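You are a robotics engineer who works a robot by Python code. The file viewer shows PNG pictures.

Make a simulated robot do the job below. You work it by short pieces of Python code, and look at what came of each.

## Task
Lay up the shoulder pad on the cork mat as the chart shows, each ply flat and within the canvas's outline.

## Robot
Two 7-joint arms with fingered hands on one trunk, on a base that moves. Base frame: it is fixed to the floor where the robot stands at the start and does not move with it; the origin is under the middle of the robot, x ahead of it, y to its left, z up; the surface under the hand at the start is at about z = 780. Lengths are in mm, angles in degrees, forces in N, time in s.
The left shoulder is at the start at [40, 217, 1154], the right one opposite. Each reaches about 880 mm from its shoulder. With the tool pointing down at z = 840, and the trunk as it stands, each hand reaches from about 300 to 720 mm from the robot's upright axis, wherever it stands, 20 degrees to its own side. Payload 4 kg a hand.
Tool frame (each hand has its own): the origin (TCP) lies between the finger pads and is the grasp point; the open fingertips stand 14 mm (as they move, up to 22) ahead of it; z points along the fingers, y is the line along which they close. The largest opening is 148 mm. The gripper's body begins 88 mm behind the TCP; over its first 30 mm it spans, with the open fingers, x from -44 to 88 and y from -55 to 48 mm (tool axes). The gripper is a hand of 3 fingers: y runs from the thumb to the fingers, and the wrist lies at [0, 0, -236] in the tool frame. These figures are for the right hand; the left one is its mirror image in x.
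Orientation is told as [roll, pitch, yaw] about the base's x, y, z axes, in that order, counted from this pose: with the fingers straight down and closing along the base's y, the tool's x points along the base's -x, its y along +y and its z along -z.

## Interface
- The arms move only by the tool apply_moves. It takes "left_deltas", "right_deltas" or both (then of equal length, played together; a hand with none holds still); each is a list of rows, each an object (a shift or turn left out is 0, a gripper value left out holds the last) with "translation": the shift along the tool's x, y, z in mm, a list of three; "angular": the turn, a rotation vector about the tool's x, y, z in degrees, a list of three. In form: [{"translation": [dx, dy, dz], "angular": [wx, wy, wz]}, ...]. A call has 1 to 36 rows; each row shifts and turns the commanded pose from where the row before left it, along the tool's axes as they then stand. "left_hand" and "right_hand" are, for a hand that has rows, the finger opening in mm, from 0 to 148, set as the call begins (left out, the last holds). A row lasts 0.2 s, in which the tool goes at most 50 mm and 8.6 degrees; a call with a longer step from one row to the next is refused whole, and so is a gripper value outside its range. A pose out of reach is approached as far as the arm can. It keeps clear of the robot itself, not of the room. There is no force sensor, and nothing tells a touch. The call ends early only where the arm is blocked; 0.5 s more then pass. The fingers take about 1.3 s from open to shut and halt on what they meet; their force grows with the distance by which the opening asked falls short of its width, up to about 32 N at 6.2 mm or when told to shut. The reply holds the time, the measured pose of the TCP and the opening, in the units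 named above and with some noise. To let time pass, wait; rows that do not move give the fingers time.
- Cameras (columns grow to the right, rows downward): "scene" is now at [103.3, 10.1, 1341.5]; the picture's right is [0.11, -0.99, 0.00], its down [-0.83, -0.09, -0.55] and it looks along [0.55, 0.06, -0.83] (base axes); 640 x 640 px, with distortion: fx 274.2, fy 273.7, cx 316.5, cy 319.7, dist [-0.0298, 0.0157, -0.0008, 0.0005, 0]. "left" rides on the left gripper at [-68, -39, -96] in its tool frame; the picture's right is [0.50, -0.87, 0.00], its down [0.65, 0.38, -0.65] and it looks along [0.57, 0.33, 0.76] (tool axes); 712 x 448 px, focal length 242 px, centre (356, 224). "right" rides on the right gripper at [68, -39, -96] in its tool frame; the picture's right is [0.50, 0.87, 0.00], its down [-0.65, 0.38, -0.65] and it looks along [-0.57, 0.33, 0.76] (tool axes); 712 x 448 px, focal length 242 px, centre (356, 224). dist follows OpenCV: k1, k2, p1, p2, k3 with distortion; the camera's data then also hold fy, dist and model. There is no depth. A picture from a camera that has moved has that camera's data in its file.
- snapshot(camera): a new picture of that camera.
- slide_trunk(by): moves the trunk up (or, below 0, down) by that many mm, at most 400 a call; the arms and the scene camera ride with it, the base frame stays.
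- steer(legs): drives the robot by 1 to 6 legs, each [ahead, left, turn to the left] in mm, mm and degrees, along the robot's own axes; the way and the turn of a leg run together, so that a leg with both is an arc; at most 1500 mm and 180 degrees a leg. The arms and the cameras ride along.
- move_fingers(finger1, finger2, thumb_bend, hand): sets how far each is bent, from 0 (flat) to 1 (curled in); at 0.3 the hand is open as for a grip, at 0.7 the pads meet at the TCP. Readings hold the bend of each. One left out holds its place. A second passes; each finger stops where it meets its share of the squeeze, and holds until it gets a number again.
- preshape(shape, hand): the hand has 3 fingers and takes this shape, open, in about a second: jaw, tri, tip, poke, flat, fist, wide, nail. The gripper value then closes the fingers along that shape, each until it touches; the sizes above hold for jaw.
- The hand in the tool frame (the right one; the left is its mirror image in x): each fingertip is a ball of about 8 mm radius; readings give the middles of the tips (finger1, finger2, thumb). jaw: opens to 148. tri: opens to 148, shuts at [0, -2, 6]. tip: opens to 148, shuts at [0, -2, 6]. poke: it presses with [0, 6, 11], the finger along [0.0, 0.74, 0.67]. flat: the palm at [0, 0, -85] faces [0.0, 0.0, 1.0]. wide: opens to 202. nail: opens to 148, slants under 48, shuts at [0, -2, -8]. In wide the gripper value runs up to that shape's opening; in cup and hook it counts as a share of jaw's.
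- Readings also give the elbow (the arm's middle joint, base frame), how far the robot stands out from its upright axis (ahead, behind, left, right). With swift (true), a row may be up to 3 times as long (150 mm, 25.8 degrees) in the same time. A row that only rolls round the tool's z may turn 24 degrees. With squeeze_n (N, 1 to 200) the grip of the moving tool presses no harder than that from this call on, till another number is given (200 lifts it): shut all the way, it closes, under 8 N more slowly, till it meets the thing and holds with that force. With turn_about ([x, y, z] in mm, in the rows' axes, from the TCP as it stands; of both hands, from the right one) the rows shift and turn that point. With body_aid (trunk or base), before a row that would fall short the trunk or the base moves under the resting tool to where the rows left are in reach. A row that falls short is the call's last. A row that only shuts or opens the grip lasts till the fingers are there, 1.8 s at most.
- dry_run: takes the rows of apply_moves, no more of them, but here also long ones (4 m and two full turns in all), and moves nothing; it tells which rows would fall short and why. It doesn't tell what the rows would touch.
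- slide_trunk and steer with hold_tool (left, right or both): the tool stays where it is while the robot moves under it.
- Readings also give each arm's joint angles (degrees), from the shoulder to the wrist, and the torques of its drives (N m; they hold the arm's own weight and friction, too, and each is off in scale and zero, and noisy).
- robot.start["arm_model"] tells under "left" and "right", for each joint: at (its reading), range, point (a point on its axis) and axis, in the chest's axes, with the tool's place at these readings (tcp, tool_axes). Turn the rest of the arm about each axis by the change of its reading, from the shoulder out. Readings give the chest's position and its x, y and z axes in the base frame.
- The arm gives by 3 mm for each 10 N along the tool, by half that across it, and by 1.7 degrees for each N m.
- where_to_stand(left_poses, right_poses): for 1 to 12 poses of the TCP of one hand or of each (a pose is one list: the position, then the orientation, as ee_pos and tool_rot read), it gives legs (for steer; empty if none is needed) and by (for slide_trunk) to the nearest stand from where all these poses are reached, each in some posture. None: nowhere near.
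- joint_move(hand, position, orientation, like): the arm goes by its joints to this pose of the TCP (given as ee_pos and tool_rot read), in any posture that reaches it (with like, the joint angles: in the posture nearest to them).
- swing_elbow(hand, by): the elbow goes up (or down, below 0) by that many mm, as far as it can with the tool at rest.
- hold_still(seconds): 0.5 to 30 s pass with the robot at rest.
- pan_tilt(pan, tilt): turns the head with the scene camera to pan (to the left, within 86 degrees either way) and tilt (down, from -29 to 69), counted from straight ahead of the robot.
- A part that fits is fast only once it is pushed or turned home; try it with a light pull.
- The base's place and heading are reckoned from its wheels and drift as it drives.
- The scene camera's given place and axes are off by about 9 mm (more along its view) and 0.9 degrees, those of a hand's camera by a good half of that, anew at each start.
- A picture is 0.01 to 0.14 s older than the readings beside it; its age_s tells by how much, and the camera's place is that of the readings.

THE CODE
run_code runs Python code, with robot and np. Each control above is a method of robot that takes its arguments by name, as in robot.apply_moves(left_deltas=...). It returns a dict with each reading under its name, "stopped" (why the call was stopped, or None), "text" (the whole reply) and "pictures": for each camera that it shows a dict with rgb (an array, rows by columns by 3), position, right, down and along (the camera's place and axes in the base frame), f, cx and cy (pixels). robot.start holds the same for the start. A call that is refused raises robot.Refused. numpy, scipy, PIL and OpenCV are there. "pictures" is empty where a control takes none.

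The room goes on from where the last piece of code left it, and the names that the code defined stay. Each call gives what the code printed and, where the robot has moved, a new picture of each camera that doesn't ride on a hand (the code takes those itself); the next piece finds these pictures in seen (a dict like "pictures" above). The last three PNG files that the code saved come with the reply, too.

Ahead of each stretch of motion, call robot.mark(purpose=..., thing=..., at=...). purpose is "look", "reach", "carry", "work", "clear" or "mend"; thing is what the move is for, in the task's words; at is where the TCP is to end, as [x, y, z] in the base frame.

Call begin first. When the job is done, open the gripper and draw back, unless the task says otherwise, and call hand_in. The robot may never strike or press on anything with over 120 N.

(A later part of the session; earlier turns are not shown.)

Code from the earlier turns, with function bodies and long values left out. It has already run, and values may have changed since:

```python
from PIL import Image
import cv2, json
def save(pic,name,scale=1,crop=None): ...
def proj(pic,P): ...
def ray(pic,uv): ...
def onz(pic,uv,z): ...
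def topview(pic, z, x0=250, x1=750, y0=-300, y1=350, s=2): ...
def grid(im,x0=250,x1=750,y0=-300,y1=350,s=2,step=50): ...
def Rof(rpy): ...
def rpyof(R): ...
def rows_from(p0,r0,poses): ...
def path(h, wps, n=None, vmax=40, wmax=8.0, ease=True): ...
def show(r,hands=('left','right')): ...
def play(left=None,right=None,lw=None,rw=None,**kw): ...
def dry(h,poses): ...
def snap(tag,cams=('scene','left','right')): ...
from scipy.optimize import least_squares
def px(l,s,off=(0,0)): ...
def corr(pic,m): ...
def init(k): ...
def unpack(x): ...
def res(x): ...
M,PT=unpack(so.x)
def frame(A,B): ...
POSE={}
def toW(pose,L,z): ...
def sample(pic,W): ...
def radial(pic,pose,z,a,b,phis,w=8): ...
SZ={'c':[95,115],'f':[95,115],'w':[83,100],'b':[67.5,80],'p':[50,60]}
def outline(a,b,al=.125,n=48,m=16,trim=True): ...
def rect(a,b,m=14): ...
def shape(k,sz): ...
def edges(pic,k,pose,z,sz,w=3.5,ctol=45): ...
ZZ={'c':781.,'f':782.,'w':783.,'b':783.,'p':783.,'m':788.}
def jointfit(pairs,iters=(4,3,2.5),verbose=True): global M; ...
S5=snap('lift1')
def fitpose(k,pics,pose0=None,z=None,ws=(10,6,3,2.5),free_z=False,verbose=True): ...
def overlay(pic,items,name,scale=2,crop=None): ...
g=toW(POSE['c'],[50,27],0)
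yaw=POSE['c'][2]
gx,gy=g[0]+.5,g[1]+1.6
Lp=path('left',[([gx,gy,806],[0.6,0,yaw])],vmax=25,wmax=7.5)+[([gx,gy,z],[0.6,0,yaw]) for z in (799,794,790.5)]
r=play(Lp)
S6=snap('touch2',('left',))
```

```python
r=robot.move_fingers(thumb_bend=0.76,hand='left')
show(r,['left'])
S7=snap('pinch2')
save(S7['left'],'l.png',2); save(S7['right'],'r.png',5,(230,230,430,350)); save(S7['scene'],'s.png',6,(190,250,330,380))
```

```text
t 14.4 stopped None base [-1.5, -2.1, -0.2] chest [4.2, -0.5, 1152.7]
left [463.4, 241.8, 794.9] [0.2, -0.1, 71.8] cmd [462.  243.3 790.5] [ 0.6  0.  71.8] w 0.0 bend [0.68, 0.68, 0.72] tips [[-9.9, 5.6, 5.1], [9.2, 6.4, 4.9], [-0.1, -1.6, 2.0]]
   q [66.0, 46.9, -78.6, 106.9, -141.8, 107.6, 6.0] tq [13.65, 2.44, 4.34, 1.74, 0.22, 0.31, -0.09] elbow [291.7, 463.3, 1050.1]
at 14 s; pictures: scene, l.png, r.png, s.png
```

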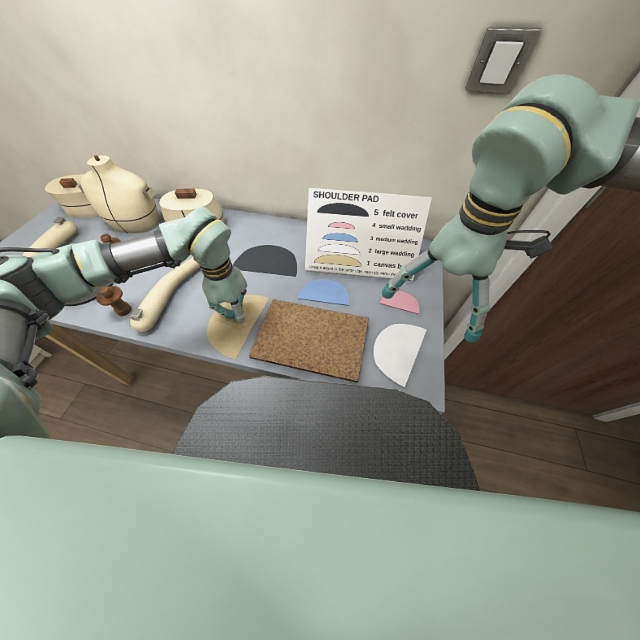

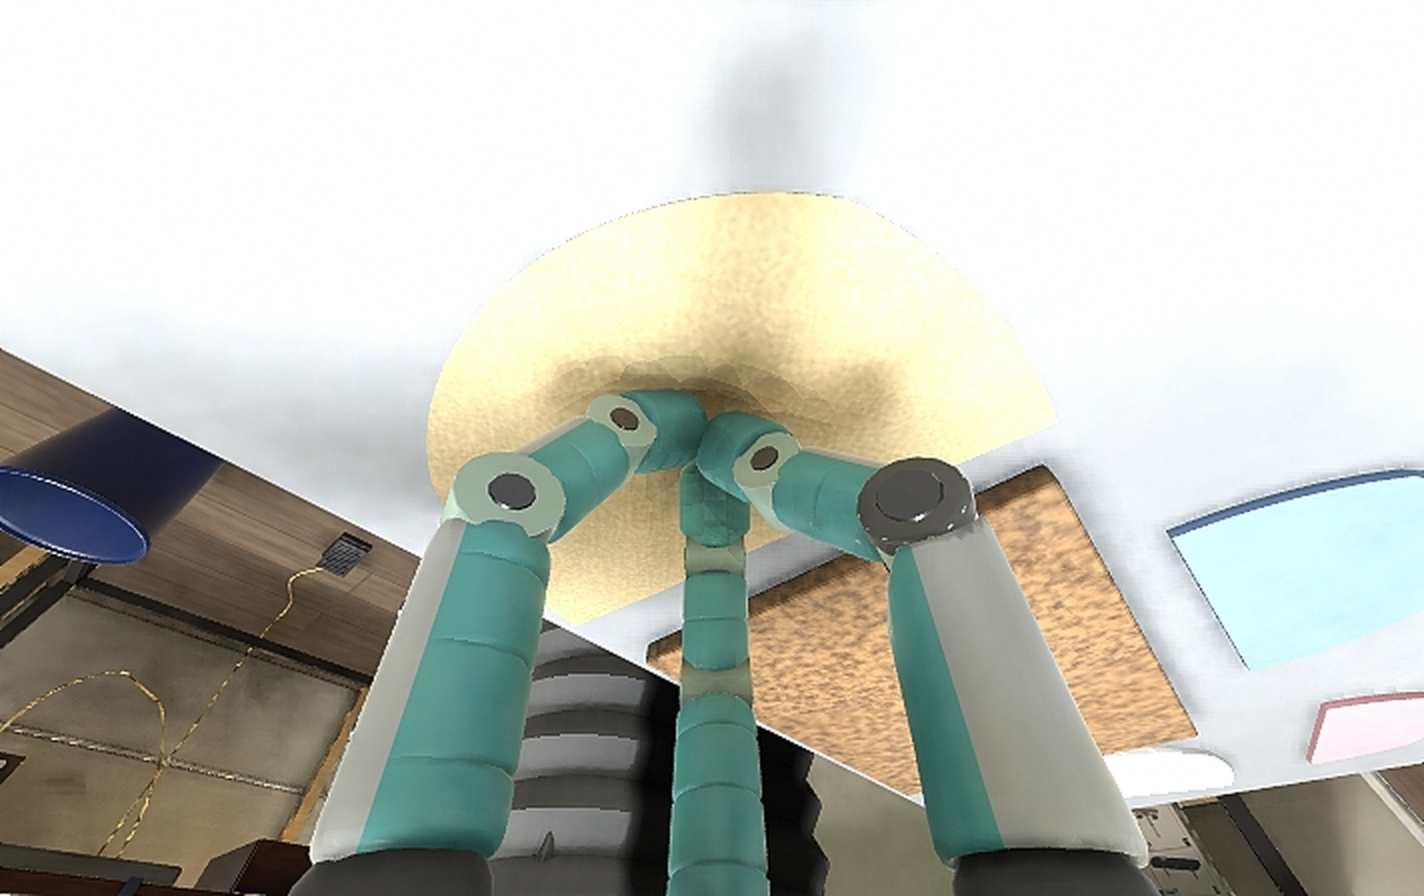

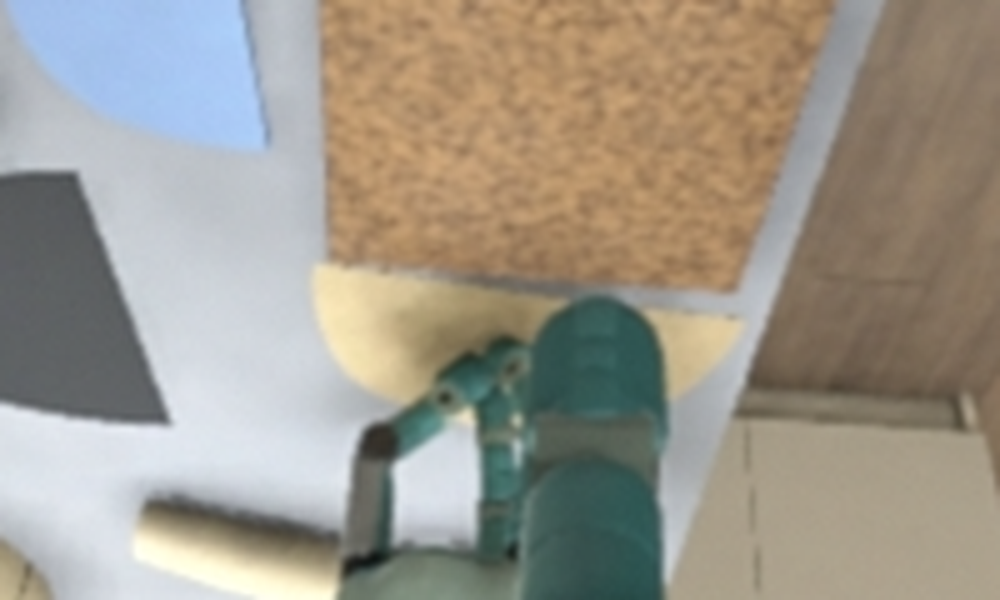

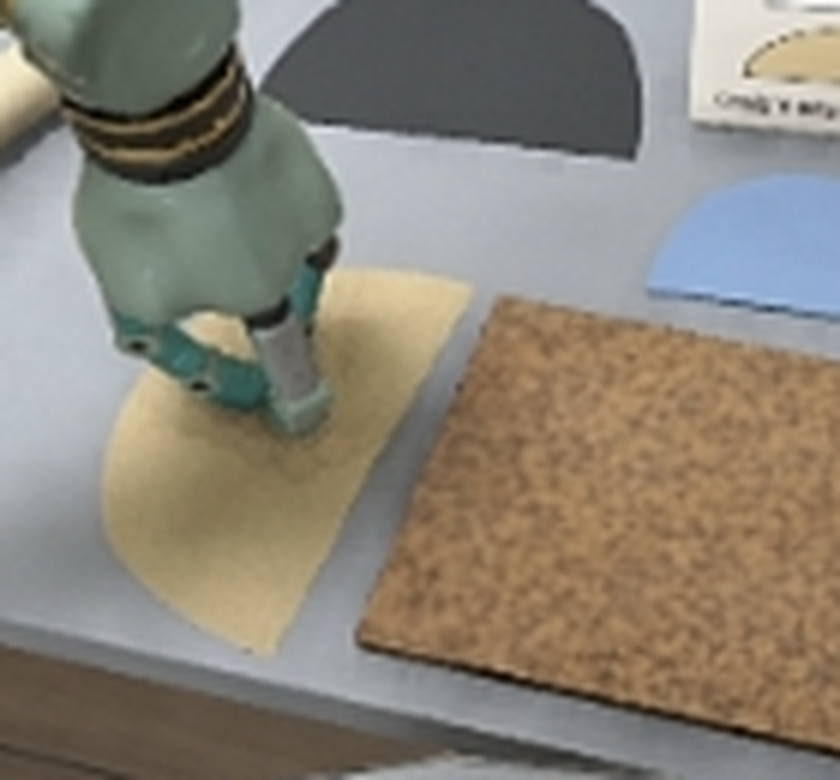

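```python
p0=toW(POSE['c'],[0,40],0)
POSE['c']=fitpose('c',[S7['left'],S7['right'],S7['scene']],[p0[0],p0[1],73],ws=(14,10,6,3,2.5))
overlay(S7['left'],[('c',POSE['c'],ZZ['c'],(255,0,0))],'l.png')
print(toW(POSE['c'],[50,27],0))
```

```text
c pose [436.87 194.83  77.05] z 782.1 n [20, 36, 50] mad px 0.39 p90 0.99
[421.76 249.6    0.  ]
at 14 s; pictures: l.png
```

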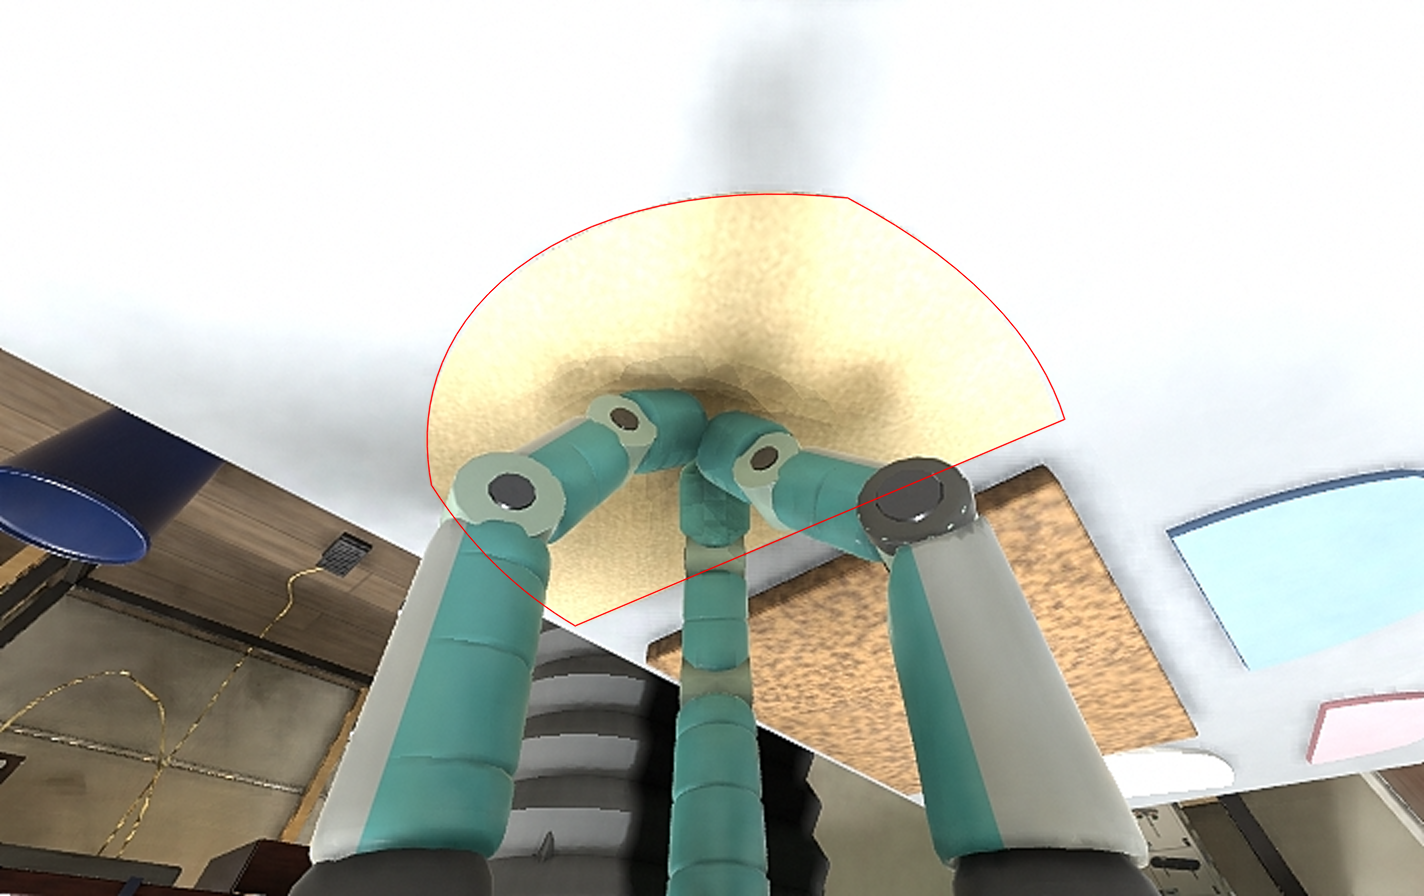

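```python
g=toW(POSE['c'],[50,27],0); yaw=POSE['c'][2]
gx,gy=g[0]+.8,g[1]+1.2
robot.mark(purpose='mend',thing='canvas base',at=[g[0],g[1],796])
r=play(path('left',[([462,243.3,801],[0.6,0,71.8]),([440,247,810],[0.5,0,74.5]),([gx,gy,808],[0.4,0,yaw])],vmax=16))
r=robot.move_fingers(finger1=0.68,finger2=0.68,thumb_bend=0.42,hand='left')
r=play([([gx,gy,z],[0.4,0,yaw]) for z in (800,794,790)])
show(r,['left'])
S8=snap('touch3',('left',))
r=robot.move_fingers(thumb_bend=0.51,hand='left')
show(r,['left'])
S9=snap('pinch3a')
overlay(S9['left'],[('c',POSE['c'],ZZ['c'],(255,0,0))],'l.png'); save(S9['right'],'r.png',5,(230,230,430,350)); save(S9['scene'],'s.png',6,(190,250,330,380))
```

```text
t 17.7 stopped None base [-1.5, -2.1, -0.2] chest [3.4, -0.2, 1152.5]
left [423.2, 248.4, 794.9] [0.3, 0.0, 77.0] cmd [422.6 250.8 790. ] [ 0.4  0.  77.1] w 51.4 bend [0.68, 0.69, 0.43] tips [[-10.4, 4.3, 4.9], [10.0, 6.0, 5.1], [-0.1, -60.6, 6.0]]
   q [63.2, 51.2, -77.6, 115.8, -143.5, 108.6, 15.0] tq [12.15, 2.5, 4.77, 1.72, -0.12, -0.25, -0.03] elbow [267.1, 485.9, 1047.8]
t 18.5 stopped None base [-1.5, -2.1, -0.2] chest [3.7, -0.1, 1152.5]
left [423.6, 249.7, 795.4] [-0.1, -0.1, 76.9] cmd [422.6 250.8 790. ] [ 0.4  0.  77.1] w 36.0 bend [0.68, 0.69, 0.5] tips [[-10.2, 6.0, 4.7], [8.3, 5.8, 5.0], [0.1, -43.6, 5.8]]
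   q [63.2, 51.2, -77.5, 115.9, -143.7, 108.4, 15.1] tq [11.61, 3.51, 4.53, 1.98, 0.11, 0.09, -0.05] elbow [265.6, 483.4, 1043.1]
at 19 s; pictures: scene, l.png, r.png, s.png
```

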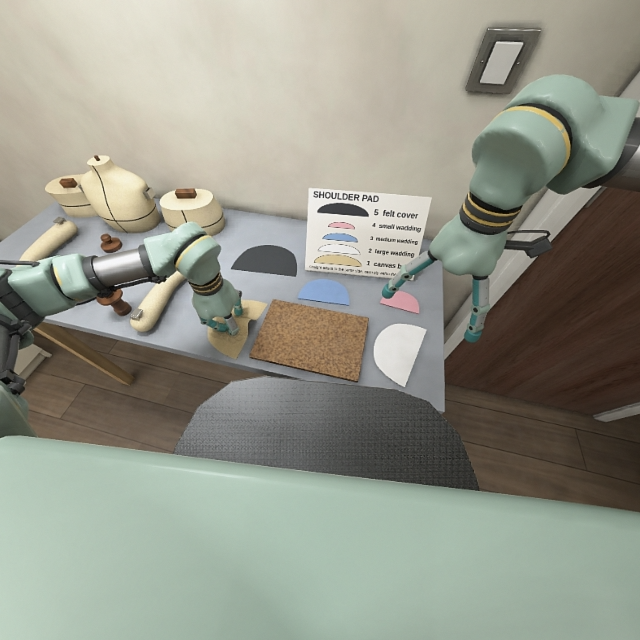

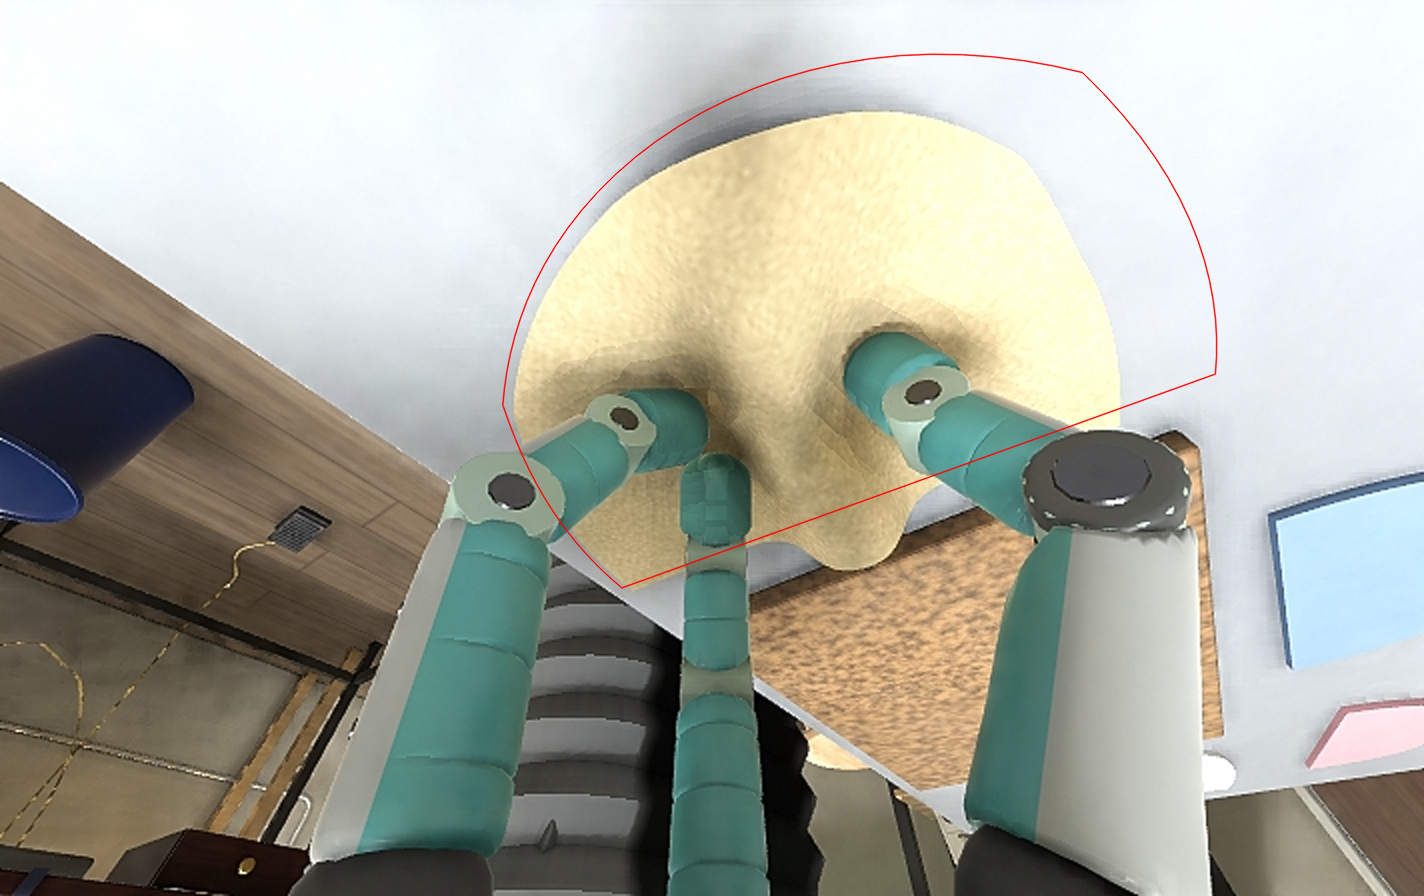

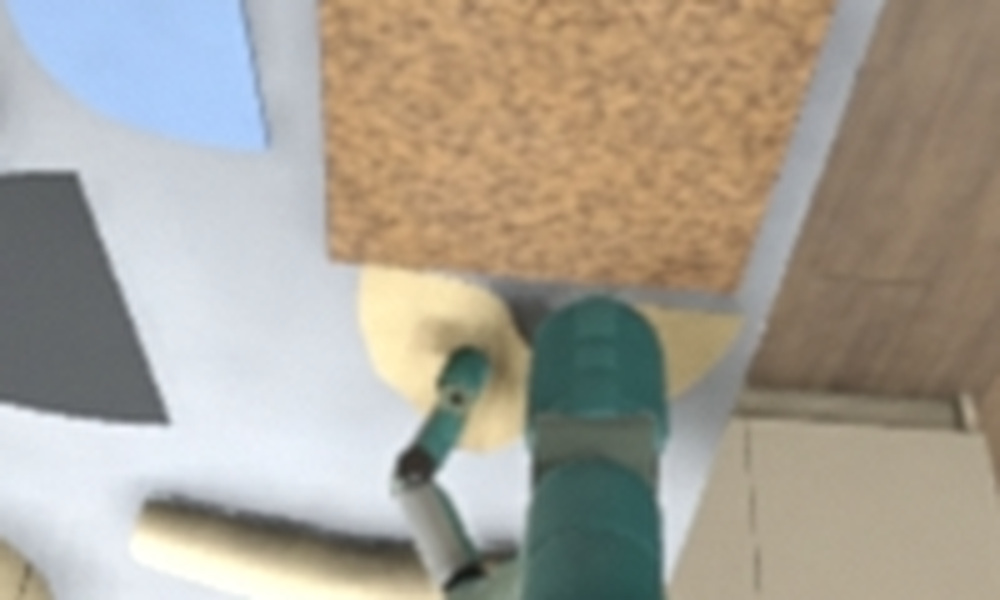

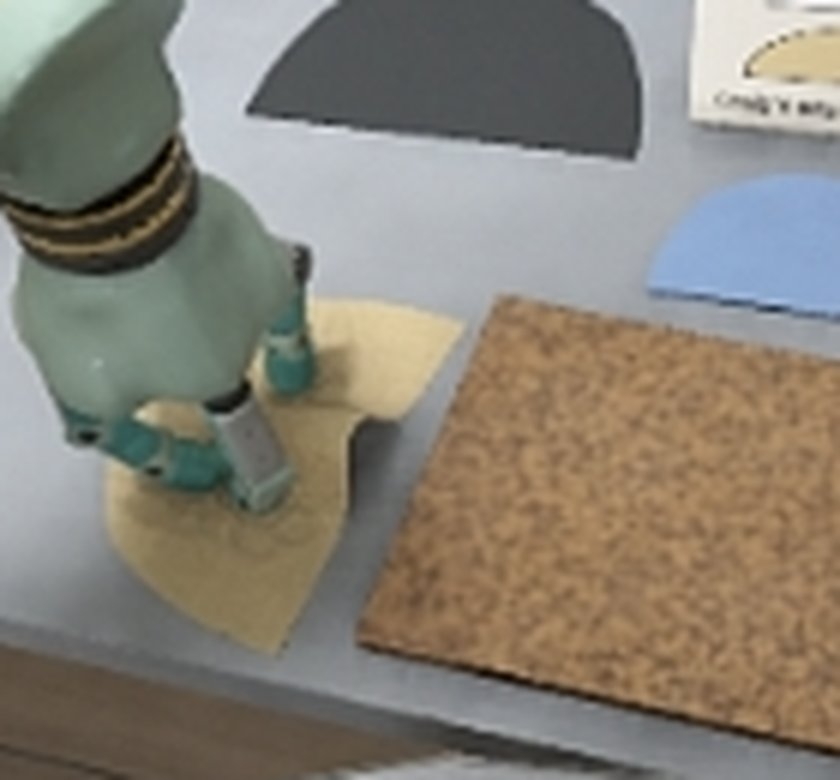

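```python
r=robot.move_fingers(thumb_bend=0.60,hand='left')
show(r,['left'])
S10=snap('pinch3b',('left',))
save(S10['left'],'l0.png',1.5)
r=robot.move_fingers(thumb_bend=0.71,hand='left')
show(r,['left'])
S11=snap('pinch3c')
overlay(S11['left'],[('c',POSE['c'],ZZ['c'],(255,0,0))],'l.png'); save(S11['scene'],'s.png',6,(190,250,330,380))
```

```text
t 19.4 stopped None base [-1.5, -2.1, -0.2] chest [3.7, -0.4, 1152.5]
left [424.0, 249.8, 795.6] [-0.2, 0.0, 76.9] cmd [422.6 250.8 790. ] [ 0.4  0.  77.1] w 18.8 bend [0.68, 0.68, 0.6] tips [[-10.5, 6.5, 5.5], [10.2, 6.9, 6.4], [-0.3, -26.5, 5.8]]
   q [63.2, 51.3, -77.5, 115.9, -143.6, 108.3, 15.0] tq [11.64, 3.5, 3.92, 1.58, 0.16, 0.33, -0.1] elbow [265.6, 483.4, 1043.1]
t 20.3 stopped None base [-1.5, -2.1, -0.2] chest [3.8, -0.3, 1152.5]
left [424.5, 249.8, 795.6] [-0.1, -0.1, 76.9] cmd [422.6 250.8 790. ] [ 0.4  0.  77.1] w 3.3 bend [0.68, 0.68, 0.69] tips [[-10.5, 6.5, 5.5], [8.5, 6.7, 5.5], [-0.2, -8.7, 6.3]]
   q [63.2, 51.3, -77.5, 115.7, -143.5, 108.4, 15.0] tq [11.73, 3.13, 3.71, 1.76, 0.25, 0.38, -0.09] elbow [265.6, 483.4, 1043.1]
at 20 s; pictures: scene, l0.png, l.png, s.png
```

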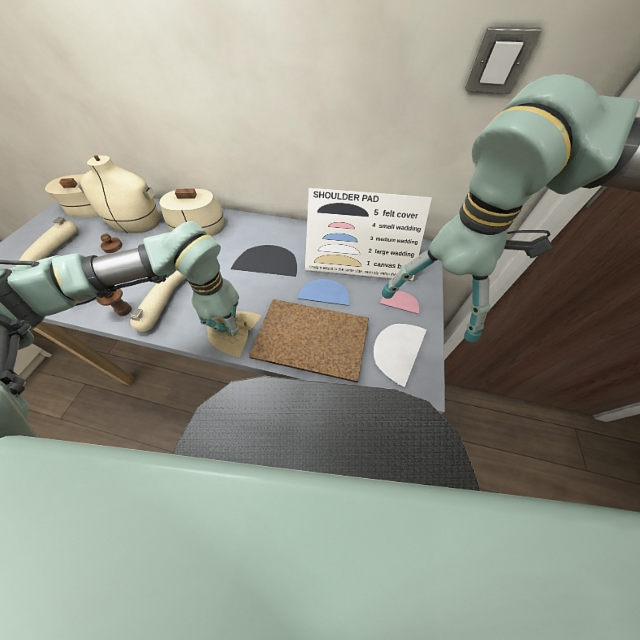

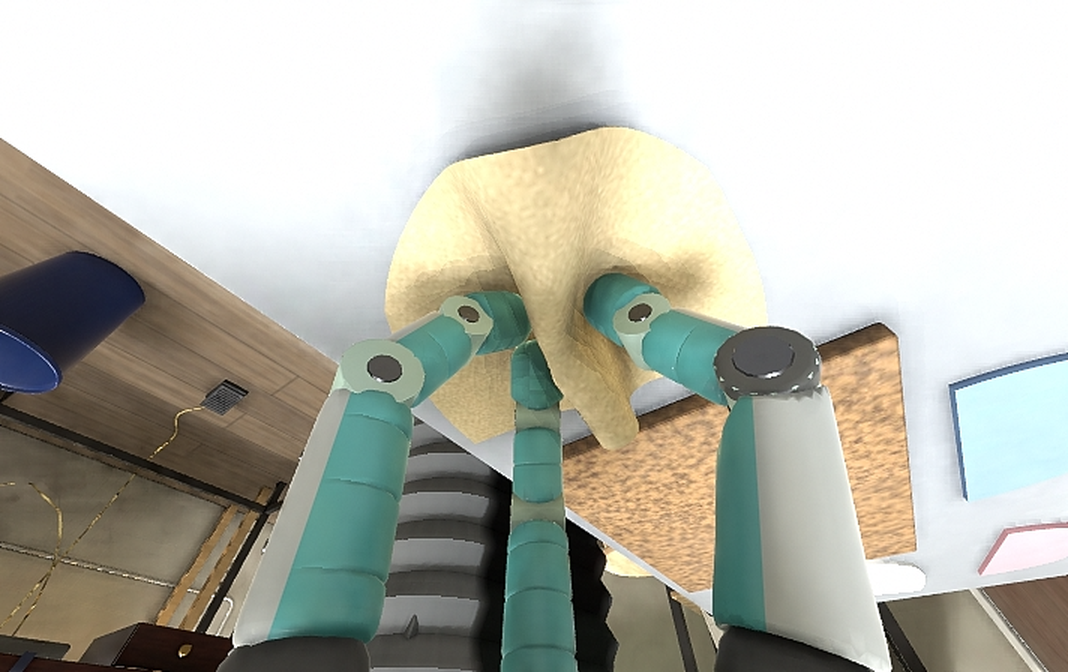

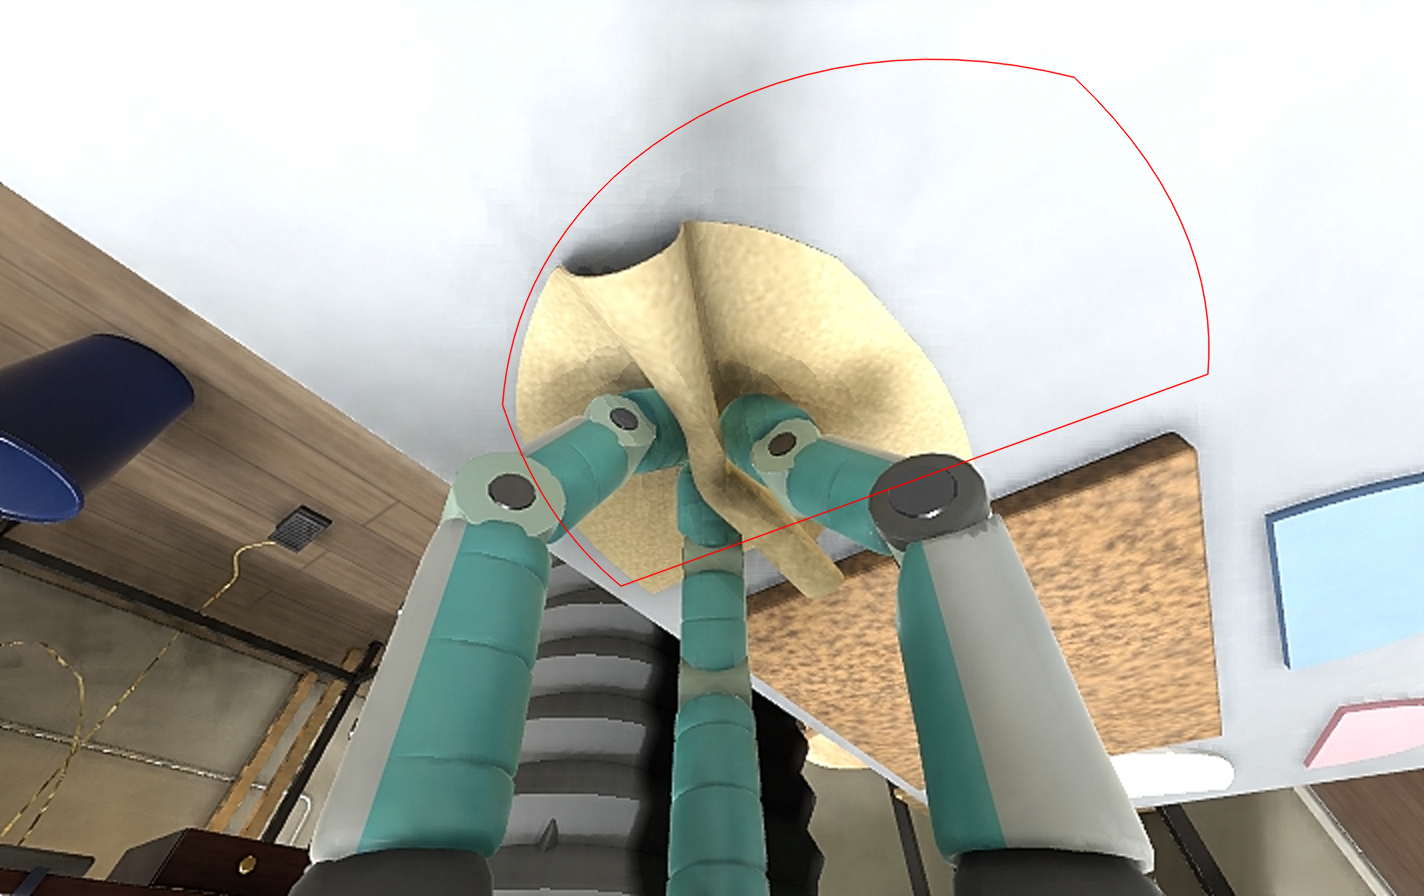

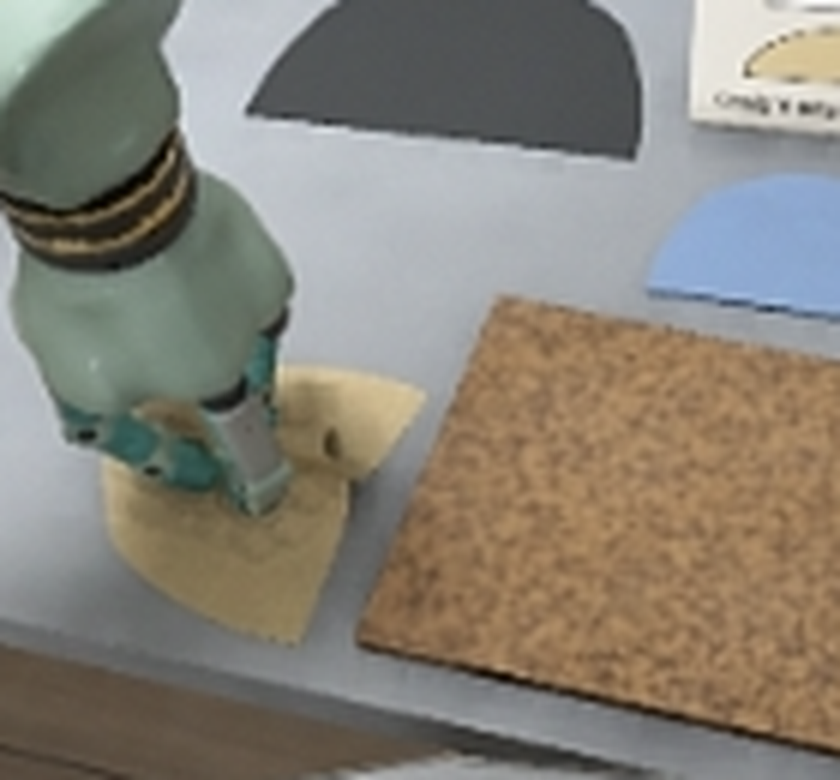

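```python
robot.mark(purpose='carry',thing='canvas base',at=[413,77,804])
r=play([([gx,gy,z],[0.4,0,yaw]) for z in (796,805,818,831,840)])
show(r,['left'])
S12=snap('lift3')
save(S12['left'],'l.png',2); save(S12['right'],'r.png',5,(230,230,430,350)); save(S12['scene'],'s.png',6,(190,250,330,380))
```

```text
t 21.9 stopped None base [-1.5, -2.1, -0.2] chest [4.4, -0.3, 1153.4]
left [422.0, 249.6, 842.2] [0.5, 0.0, 76.9] cmd [422.6 250.8 840. ] [ 0.4  0.  77.1] w 3.4 bend [0.68, 0.68, 0.69] tips [[-10.5, 6.5, 5.5], [9.5, 7.3, 5.4], [-0.2, -8.7, 6.3]]
   q [69.2, 52.1, -76.7, 118.5, -140.3, 114.1, 13.8] tq [15.34, 2.63, 6.77, 1.99, 0.08, 0.13, -0.12] elbow [274.3, 486.2, 1073.0]
at 22 s; pictures: scene, l.png, r.png, s.png
```

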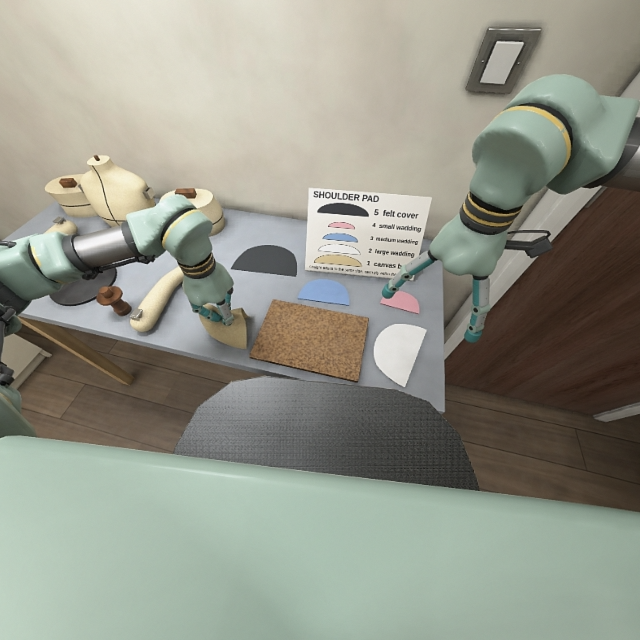

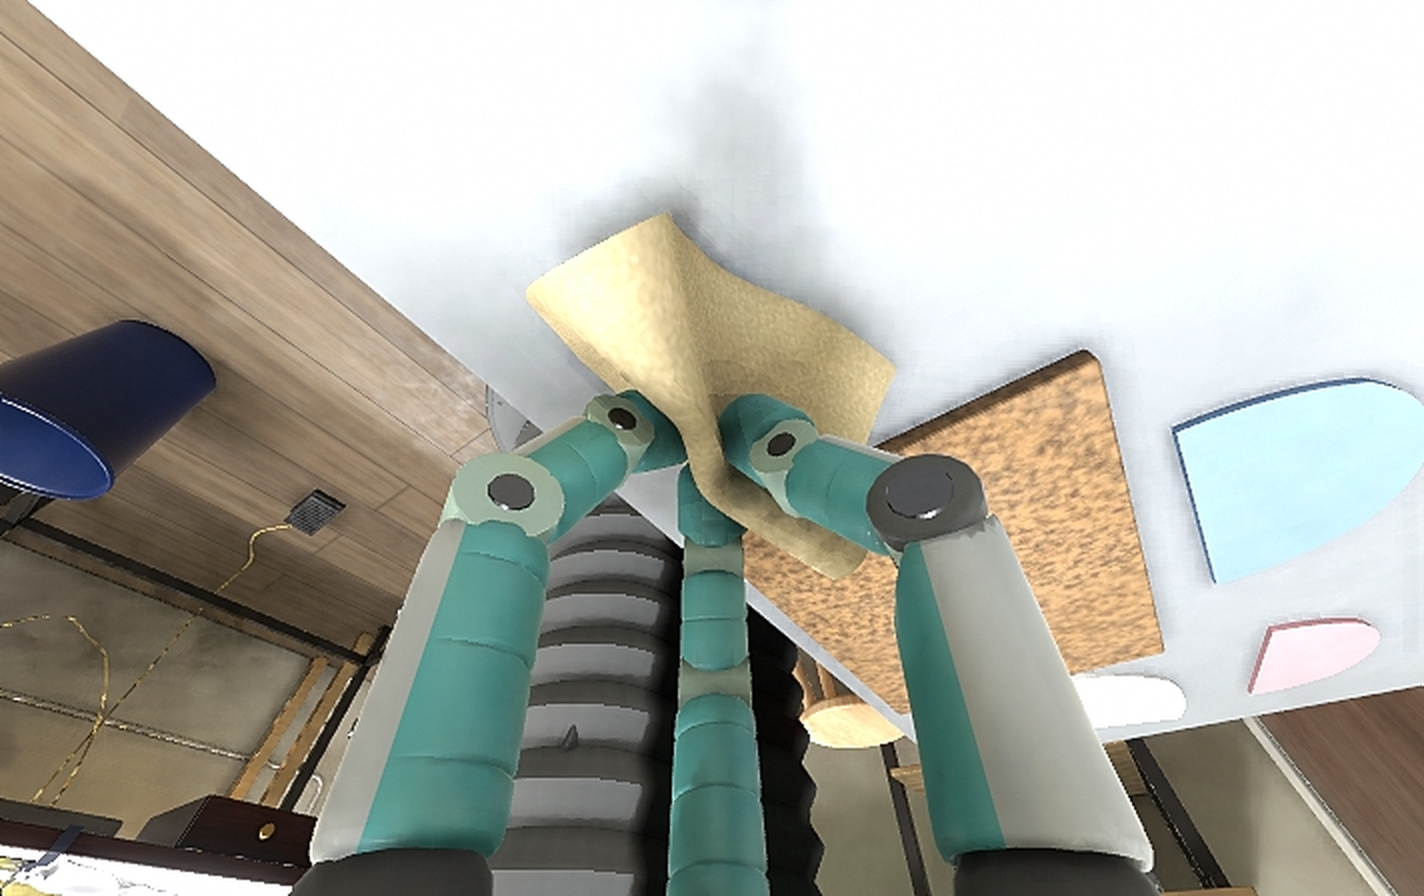

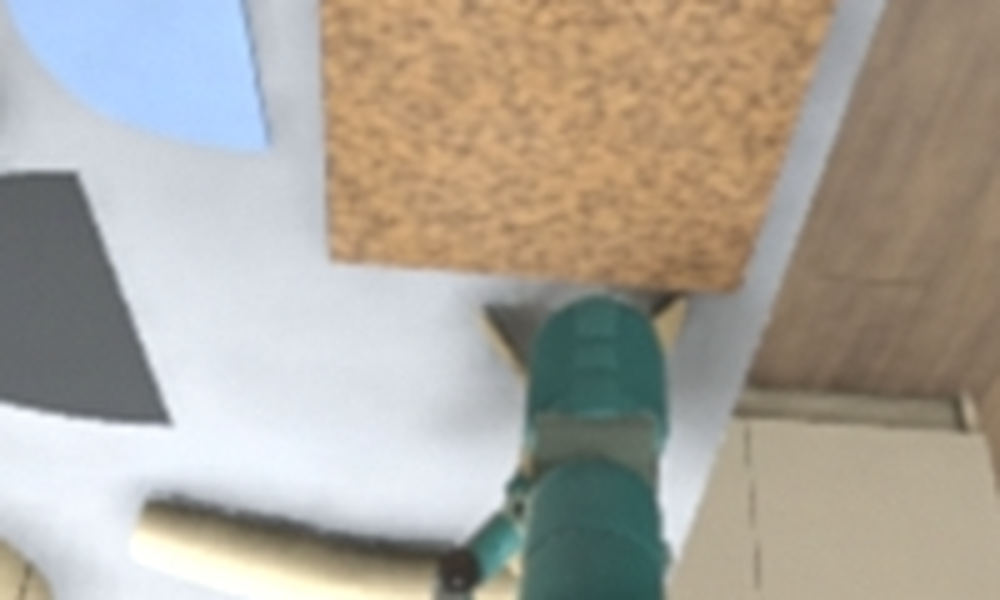

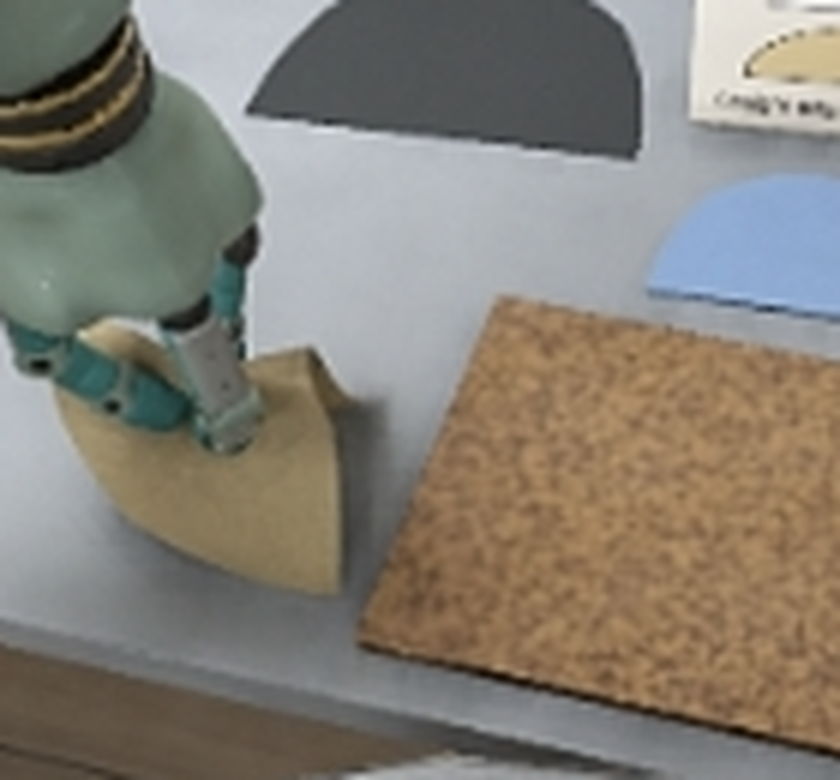

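```python
def toL(pose,P):
    c,s=np.cos(np.radians(pose[2])),np.sin(np.radians(pose[2])); d=np.asarray(P)[:2]-pose[:2]
    return np.array([c*d[0]+s*d[1],-s*d[0]+c*d[1]])
loc=toL(POSE['c'],[423.2,248.4]); print(loc)
TC=np.r_[toW(POSE['m'],[-57.5,0],0)[:2],POSE['m'][2]]
t=toW(TC,loc,0); print(TC,t)
tx,ty=t[0]+.6,t[1]+1.2
r=play(path('left',[([gx,gy-6,872],[0.4,0,72]),([418,165,886],[0.4,0,35]),([tx,ty,880],[0.4,0,TC[2]])],vmax=22,wmax=7))
show(r,['left'])
S13=snap('carry1')
save(S13['left'],'l.png',2); save(S13['right'],'r.png',4,(220,140,480,350)); save(S13['scene'],'s.png',6,(230,250,390,390))
```

```text
[49.15 25.33]
[361.23  57.42  -7.84] [413.38  75.81   0.  ]
t 25.6 stopped None base [-1.5, -2.1, -0.2] chest [5.5, -1.2, 1150.9]
left [413.3, 76.3, 880.2] [0.5, -0.1, -7.7] cmd [414.  77. 880.] [ 0.4  0.  -7.8] w 3.4 bend [0.68, 0.68, 0.69] tips [[-9.7, 6.4, 5.5], [9.5, 7.3, 5.4], [-0.2, -8.7, 6.3]]
   q [85.3, 26.4, -90.4, 116.7, -130.8, 109.7, -42.7] tq [17.21, 0.49, 6.91, 1.51, -0.02, -0.01, -0.07] elbow [377.3, 351.9, 1124.9]
at 26 s; pictures: scene, l.png, r.png, s.png
```

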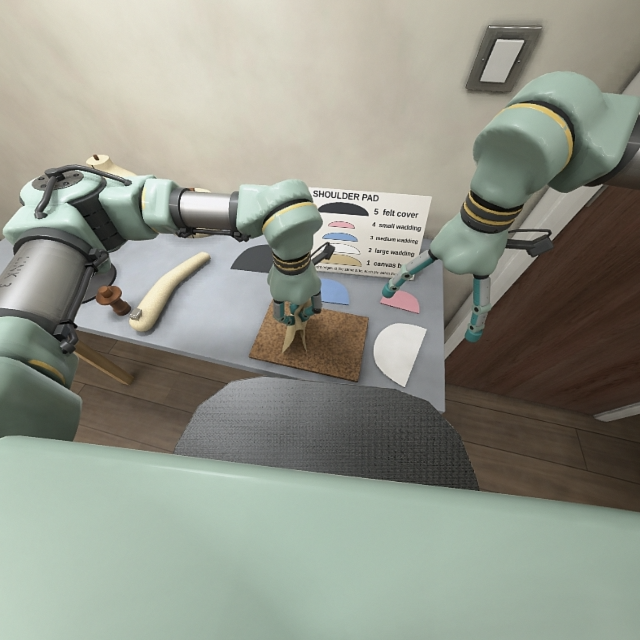

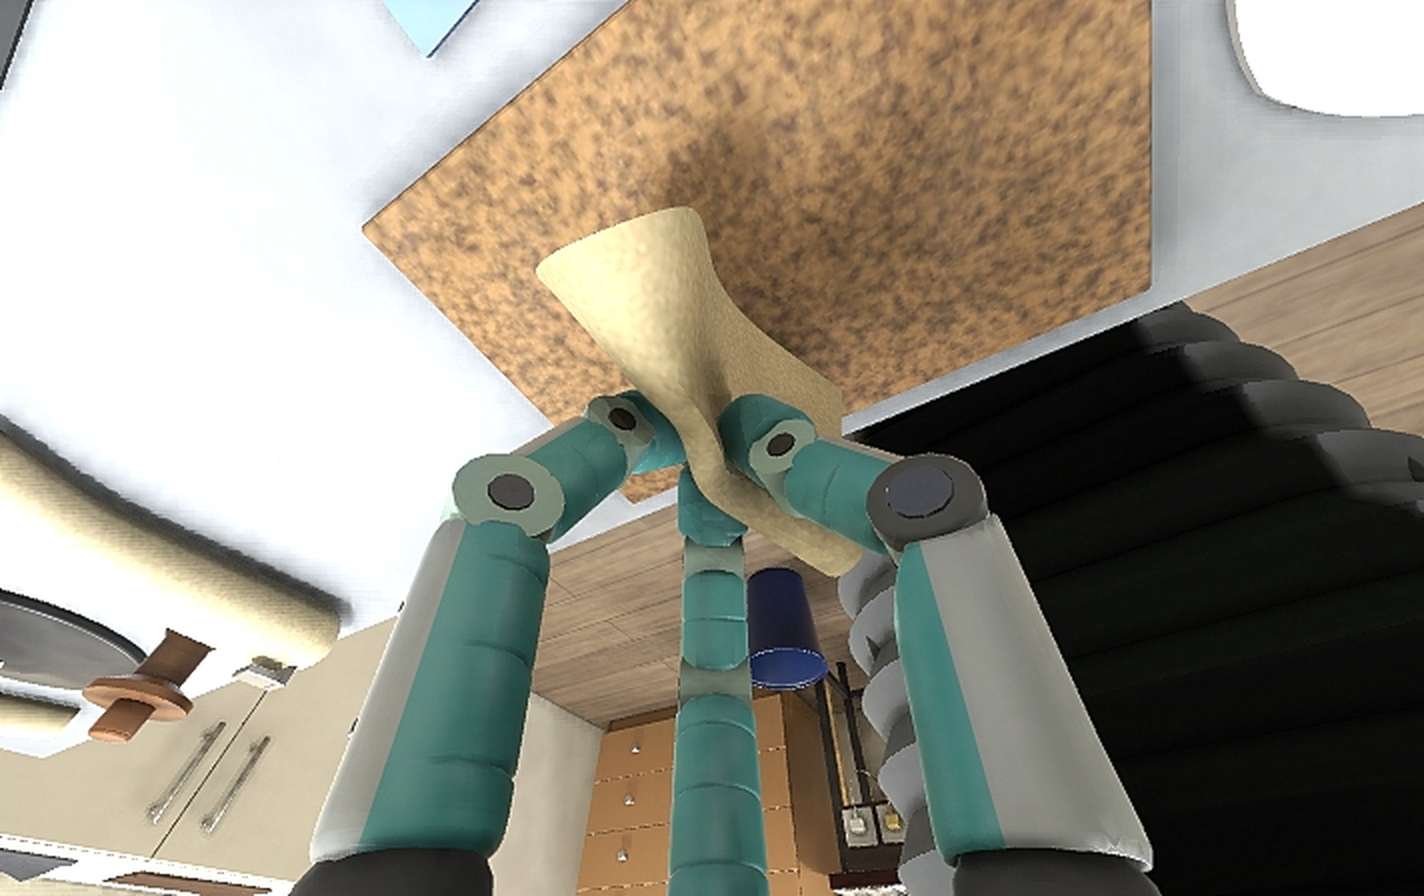

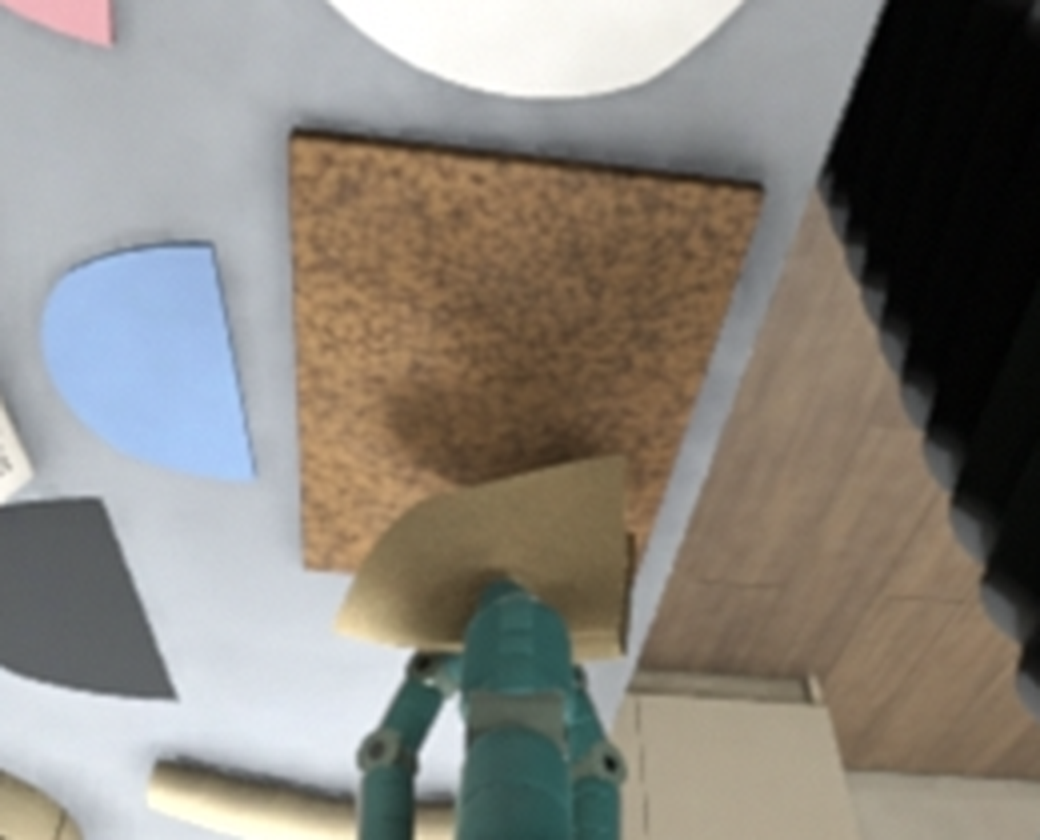

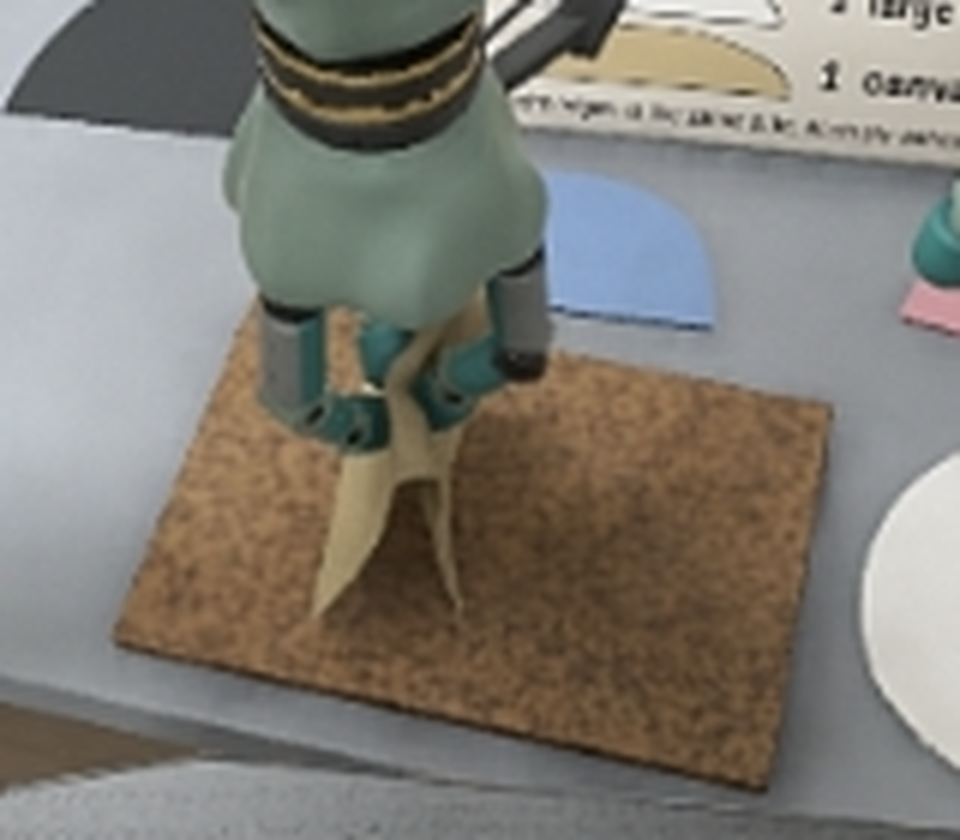

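```python
def tri(obs):
    A=np.zeros((3,3));b=np.zeros(3)
    for p,uv in obs:
        q=corr(p,M[p['cam']]); d=ray(q,uv)[0]; d/=np.linalg.norm(d); Pm=np.eye(3)-np.outer(d,d); A+=Pm;b+=Pm@q['position']
    return np.linalg.solve(A,b)
print(tri([(S13['right'],(375.1,253.6)),(S13['scene'],(306.6,352.6))]),tri([(S13['right'],(377.9,273.3)),(S13['scene'],(281.4,353.3))]))
r=play([([tx,ty,z],[0.4,0,TC[2]]) for z in (873,864,856,848,841,836)])
show(r,['left'])
S14=snap('lower1')
save(S14['left'],'l.png',2); save(S14['right'],'r.png',4,(220,140,480,350)); save(S14['scene'],'s.png',6,(230,250,390,390))
```

```text
[363.8   52.54 809.15] [356.23 106.82 808.41]
t 27.2 stopped None base [-1.5, -2.1, -0.2] chest [5.5, -1.2, 1150.9]
left [413.5, 75.1, 837.2] [0.6, -0.1, -7.7] cmd [414.  77. 836.] [ 0.4  0.  -7.8] w 3.4 bend [0.68, 0.68, 0.69] tips [[-9.7, 6.4, 5.5], [9.5, 7.3, 5.4], [-0.2, -8.7, 6.3]]
   q [80.8, 26.3, -93.2, 115.4, -134.6, 105.9, -41.7] tq [17.29, -0.28, 6.59, 1.68, -0.06, -0.05, 0.0] elbow [376.2, 352.1, 1096.5]
at 27 s; pictures: scene, l.png, r.png, s.png
```

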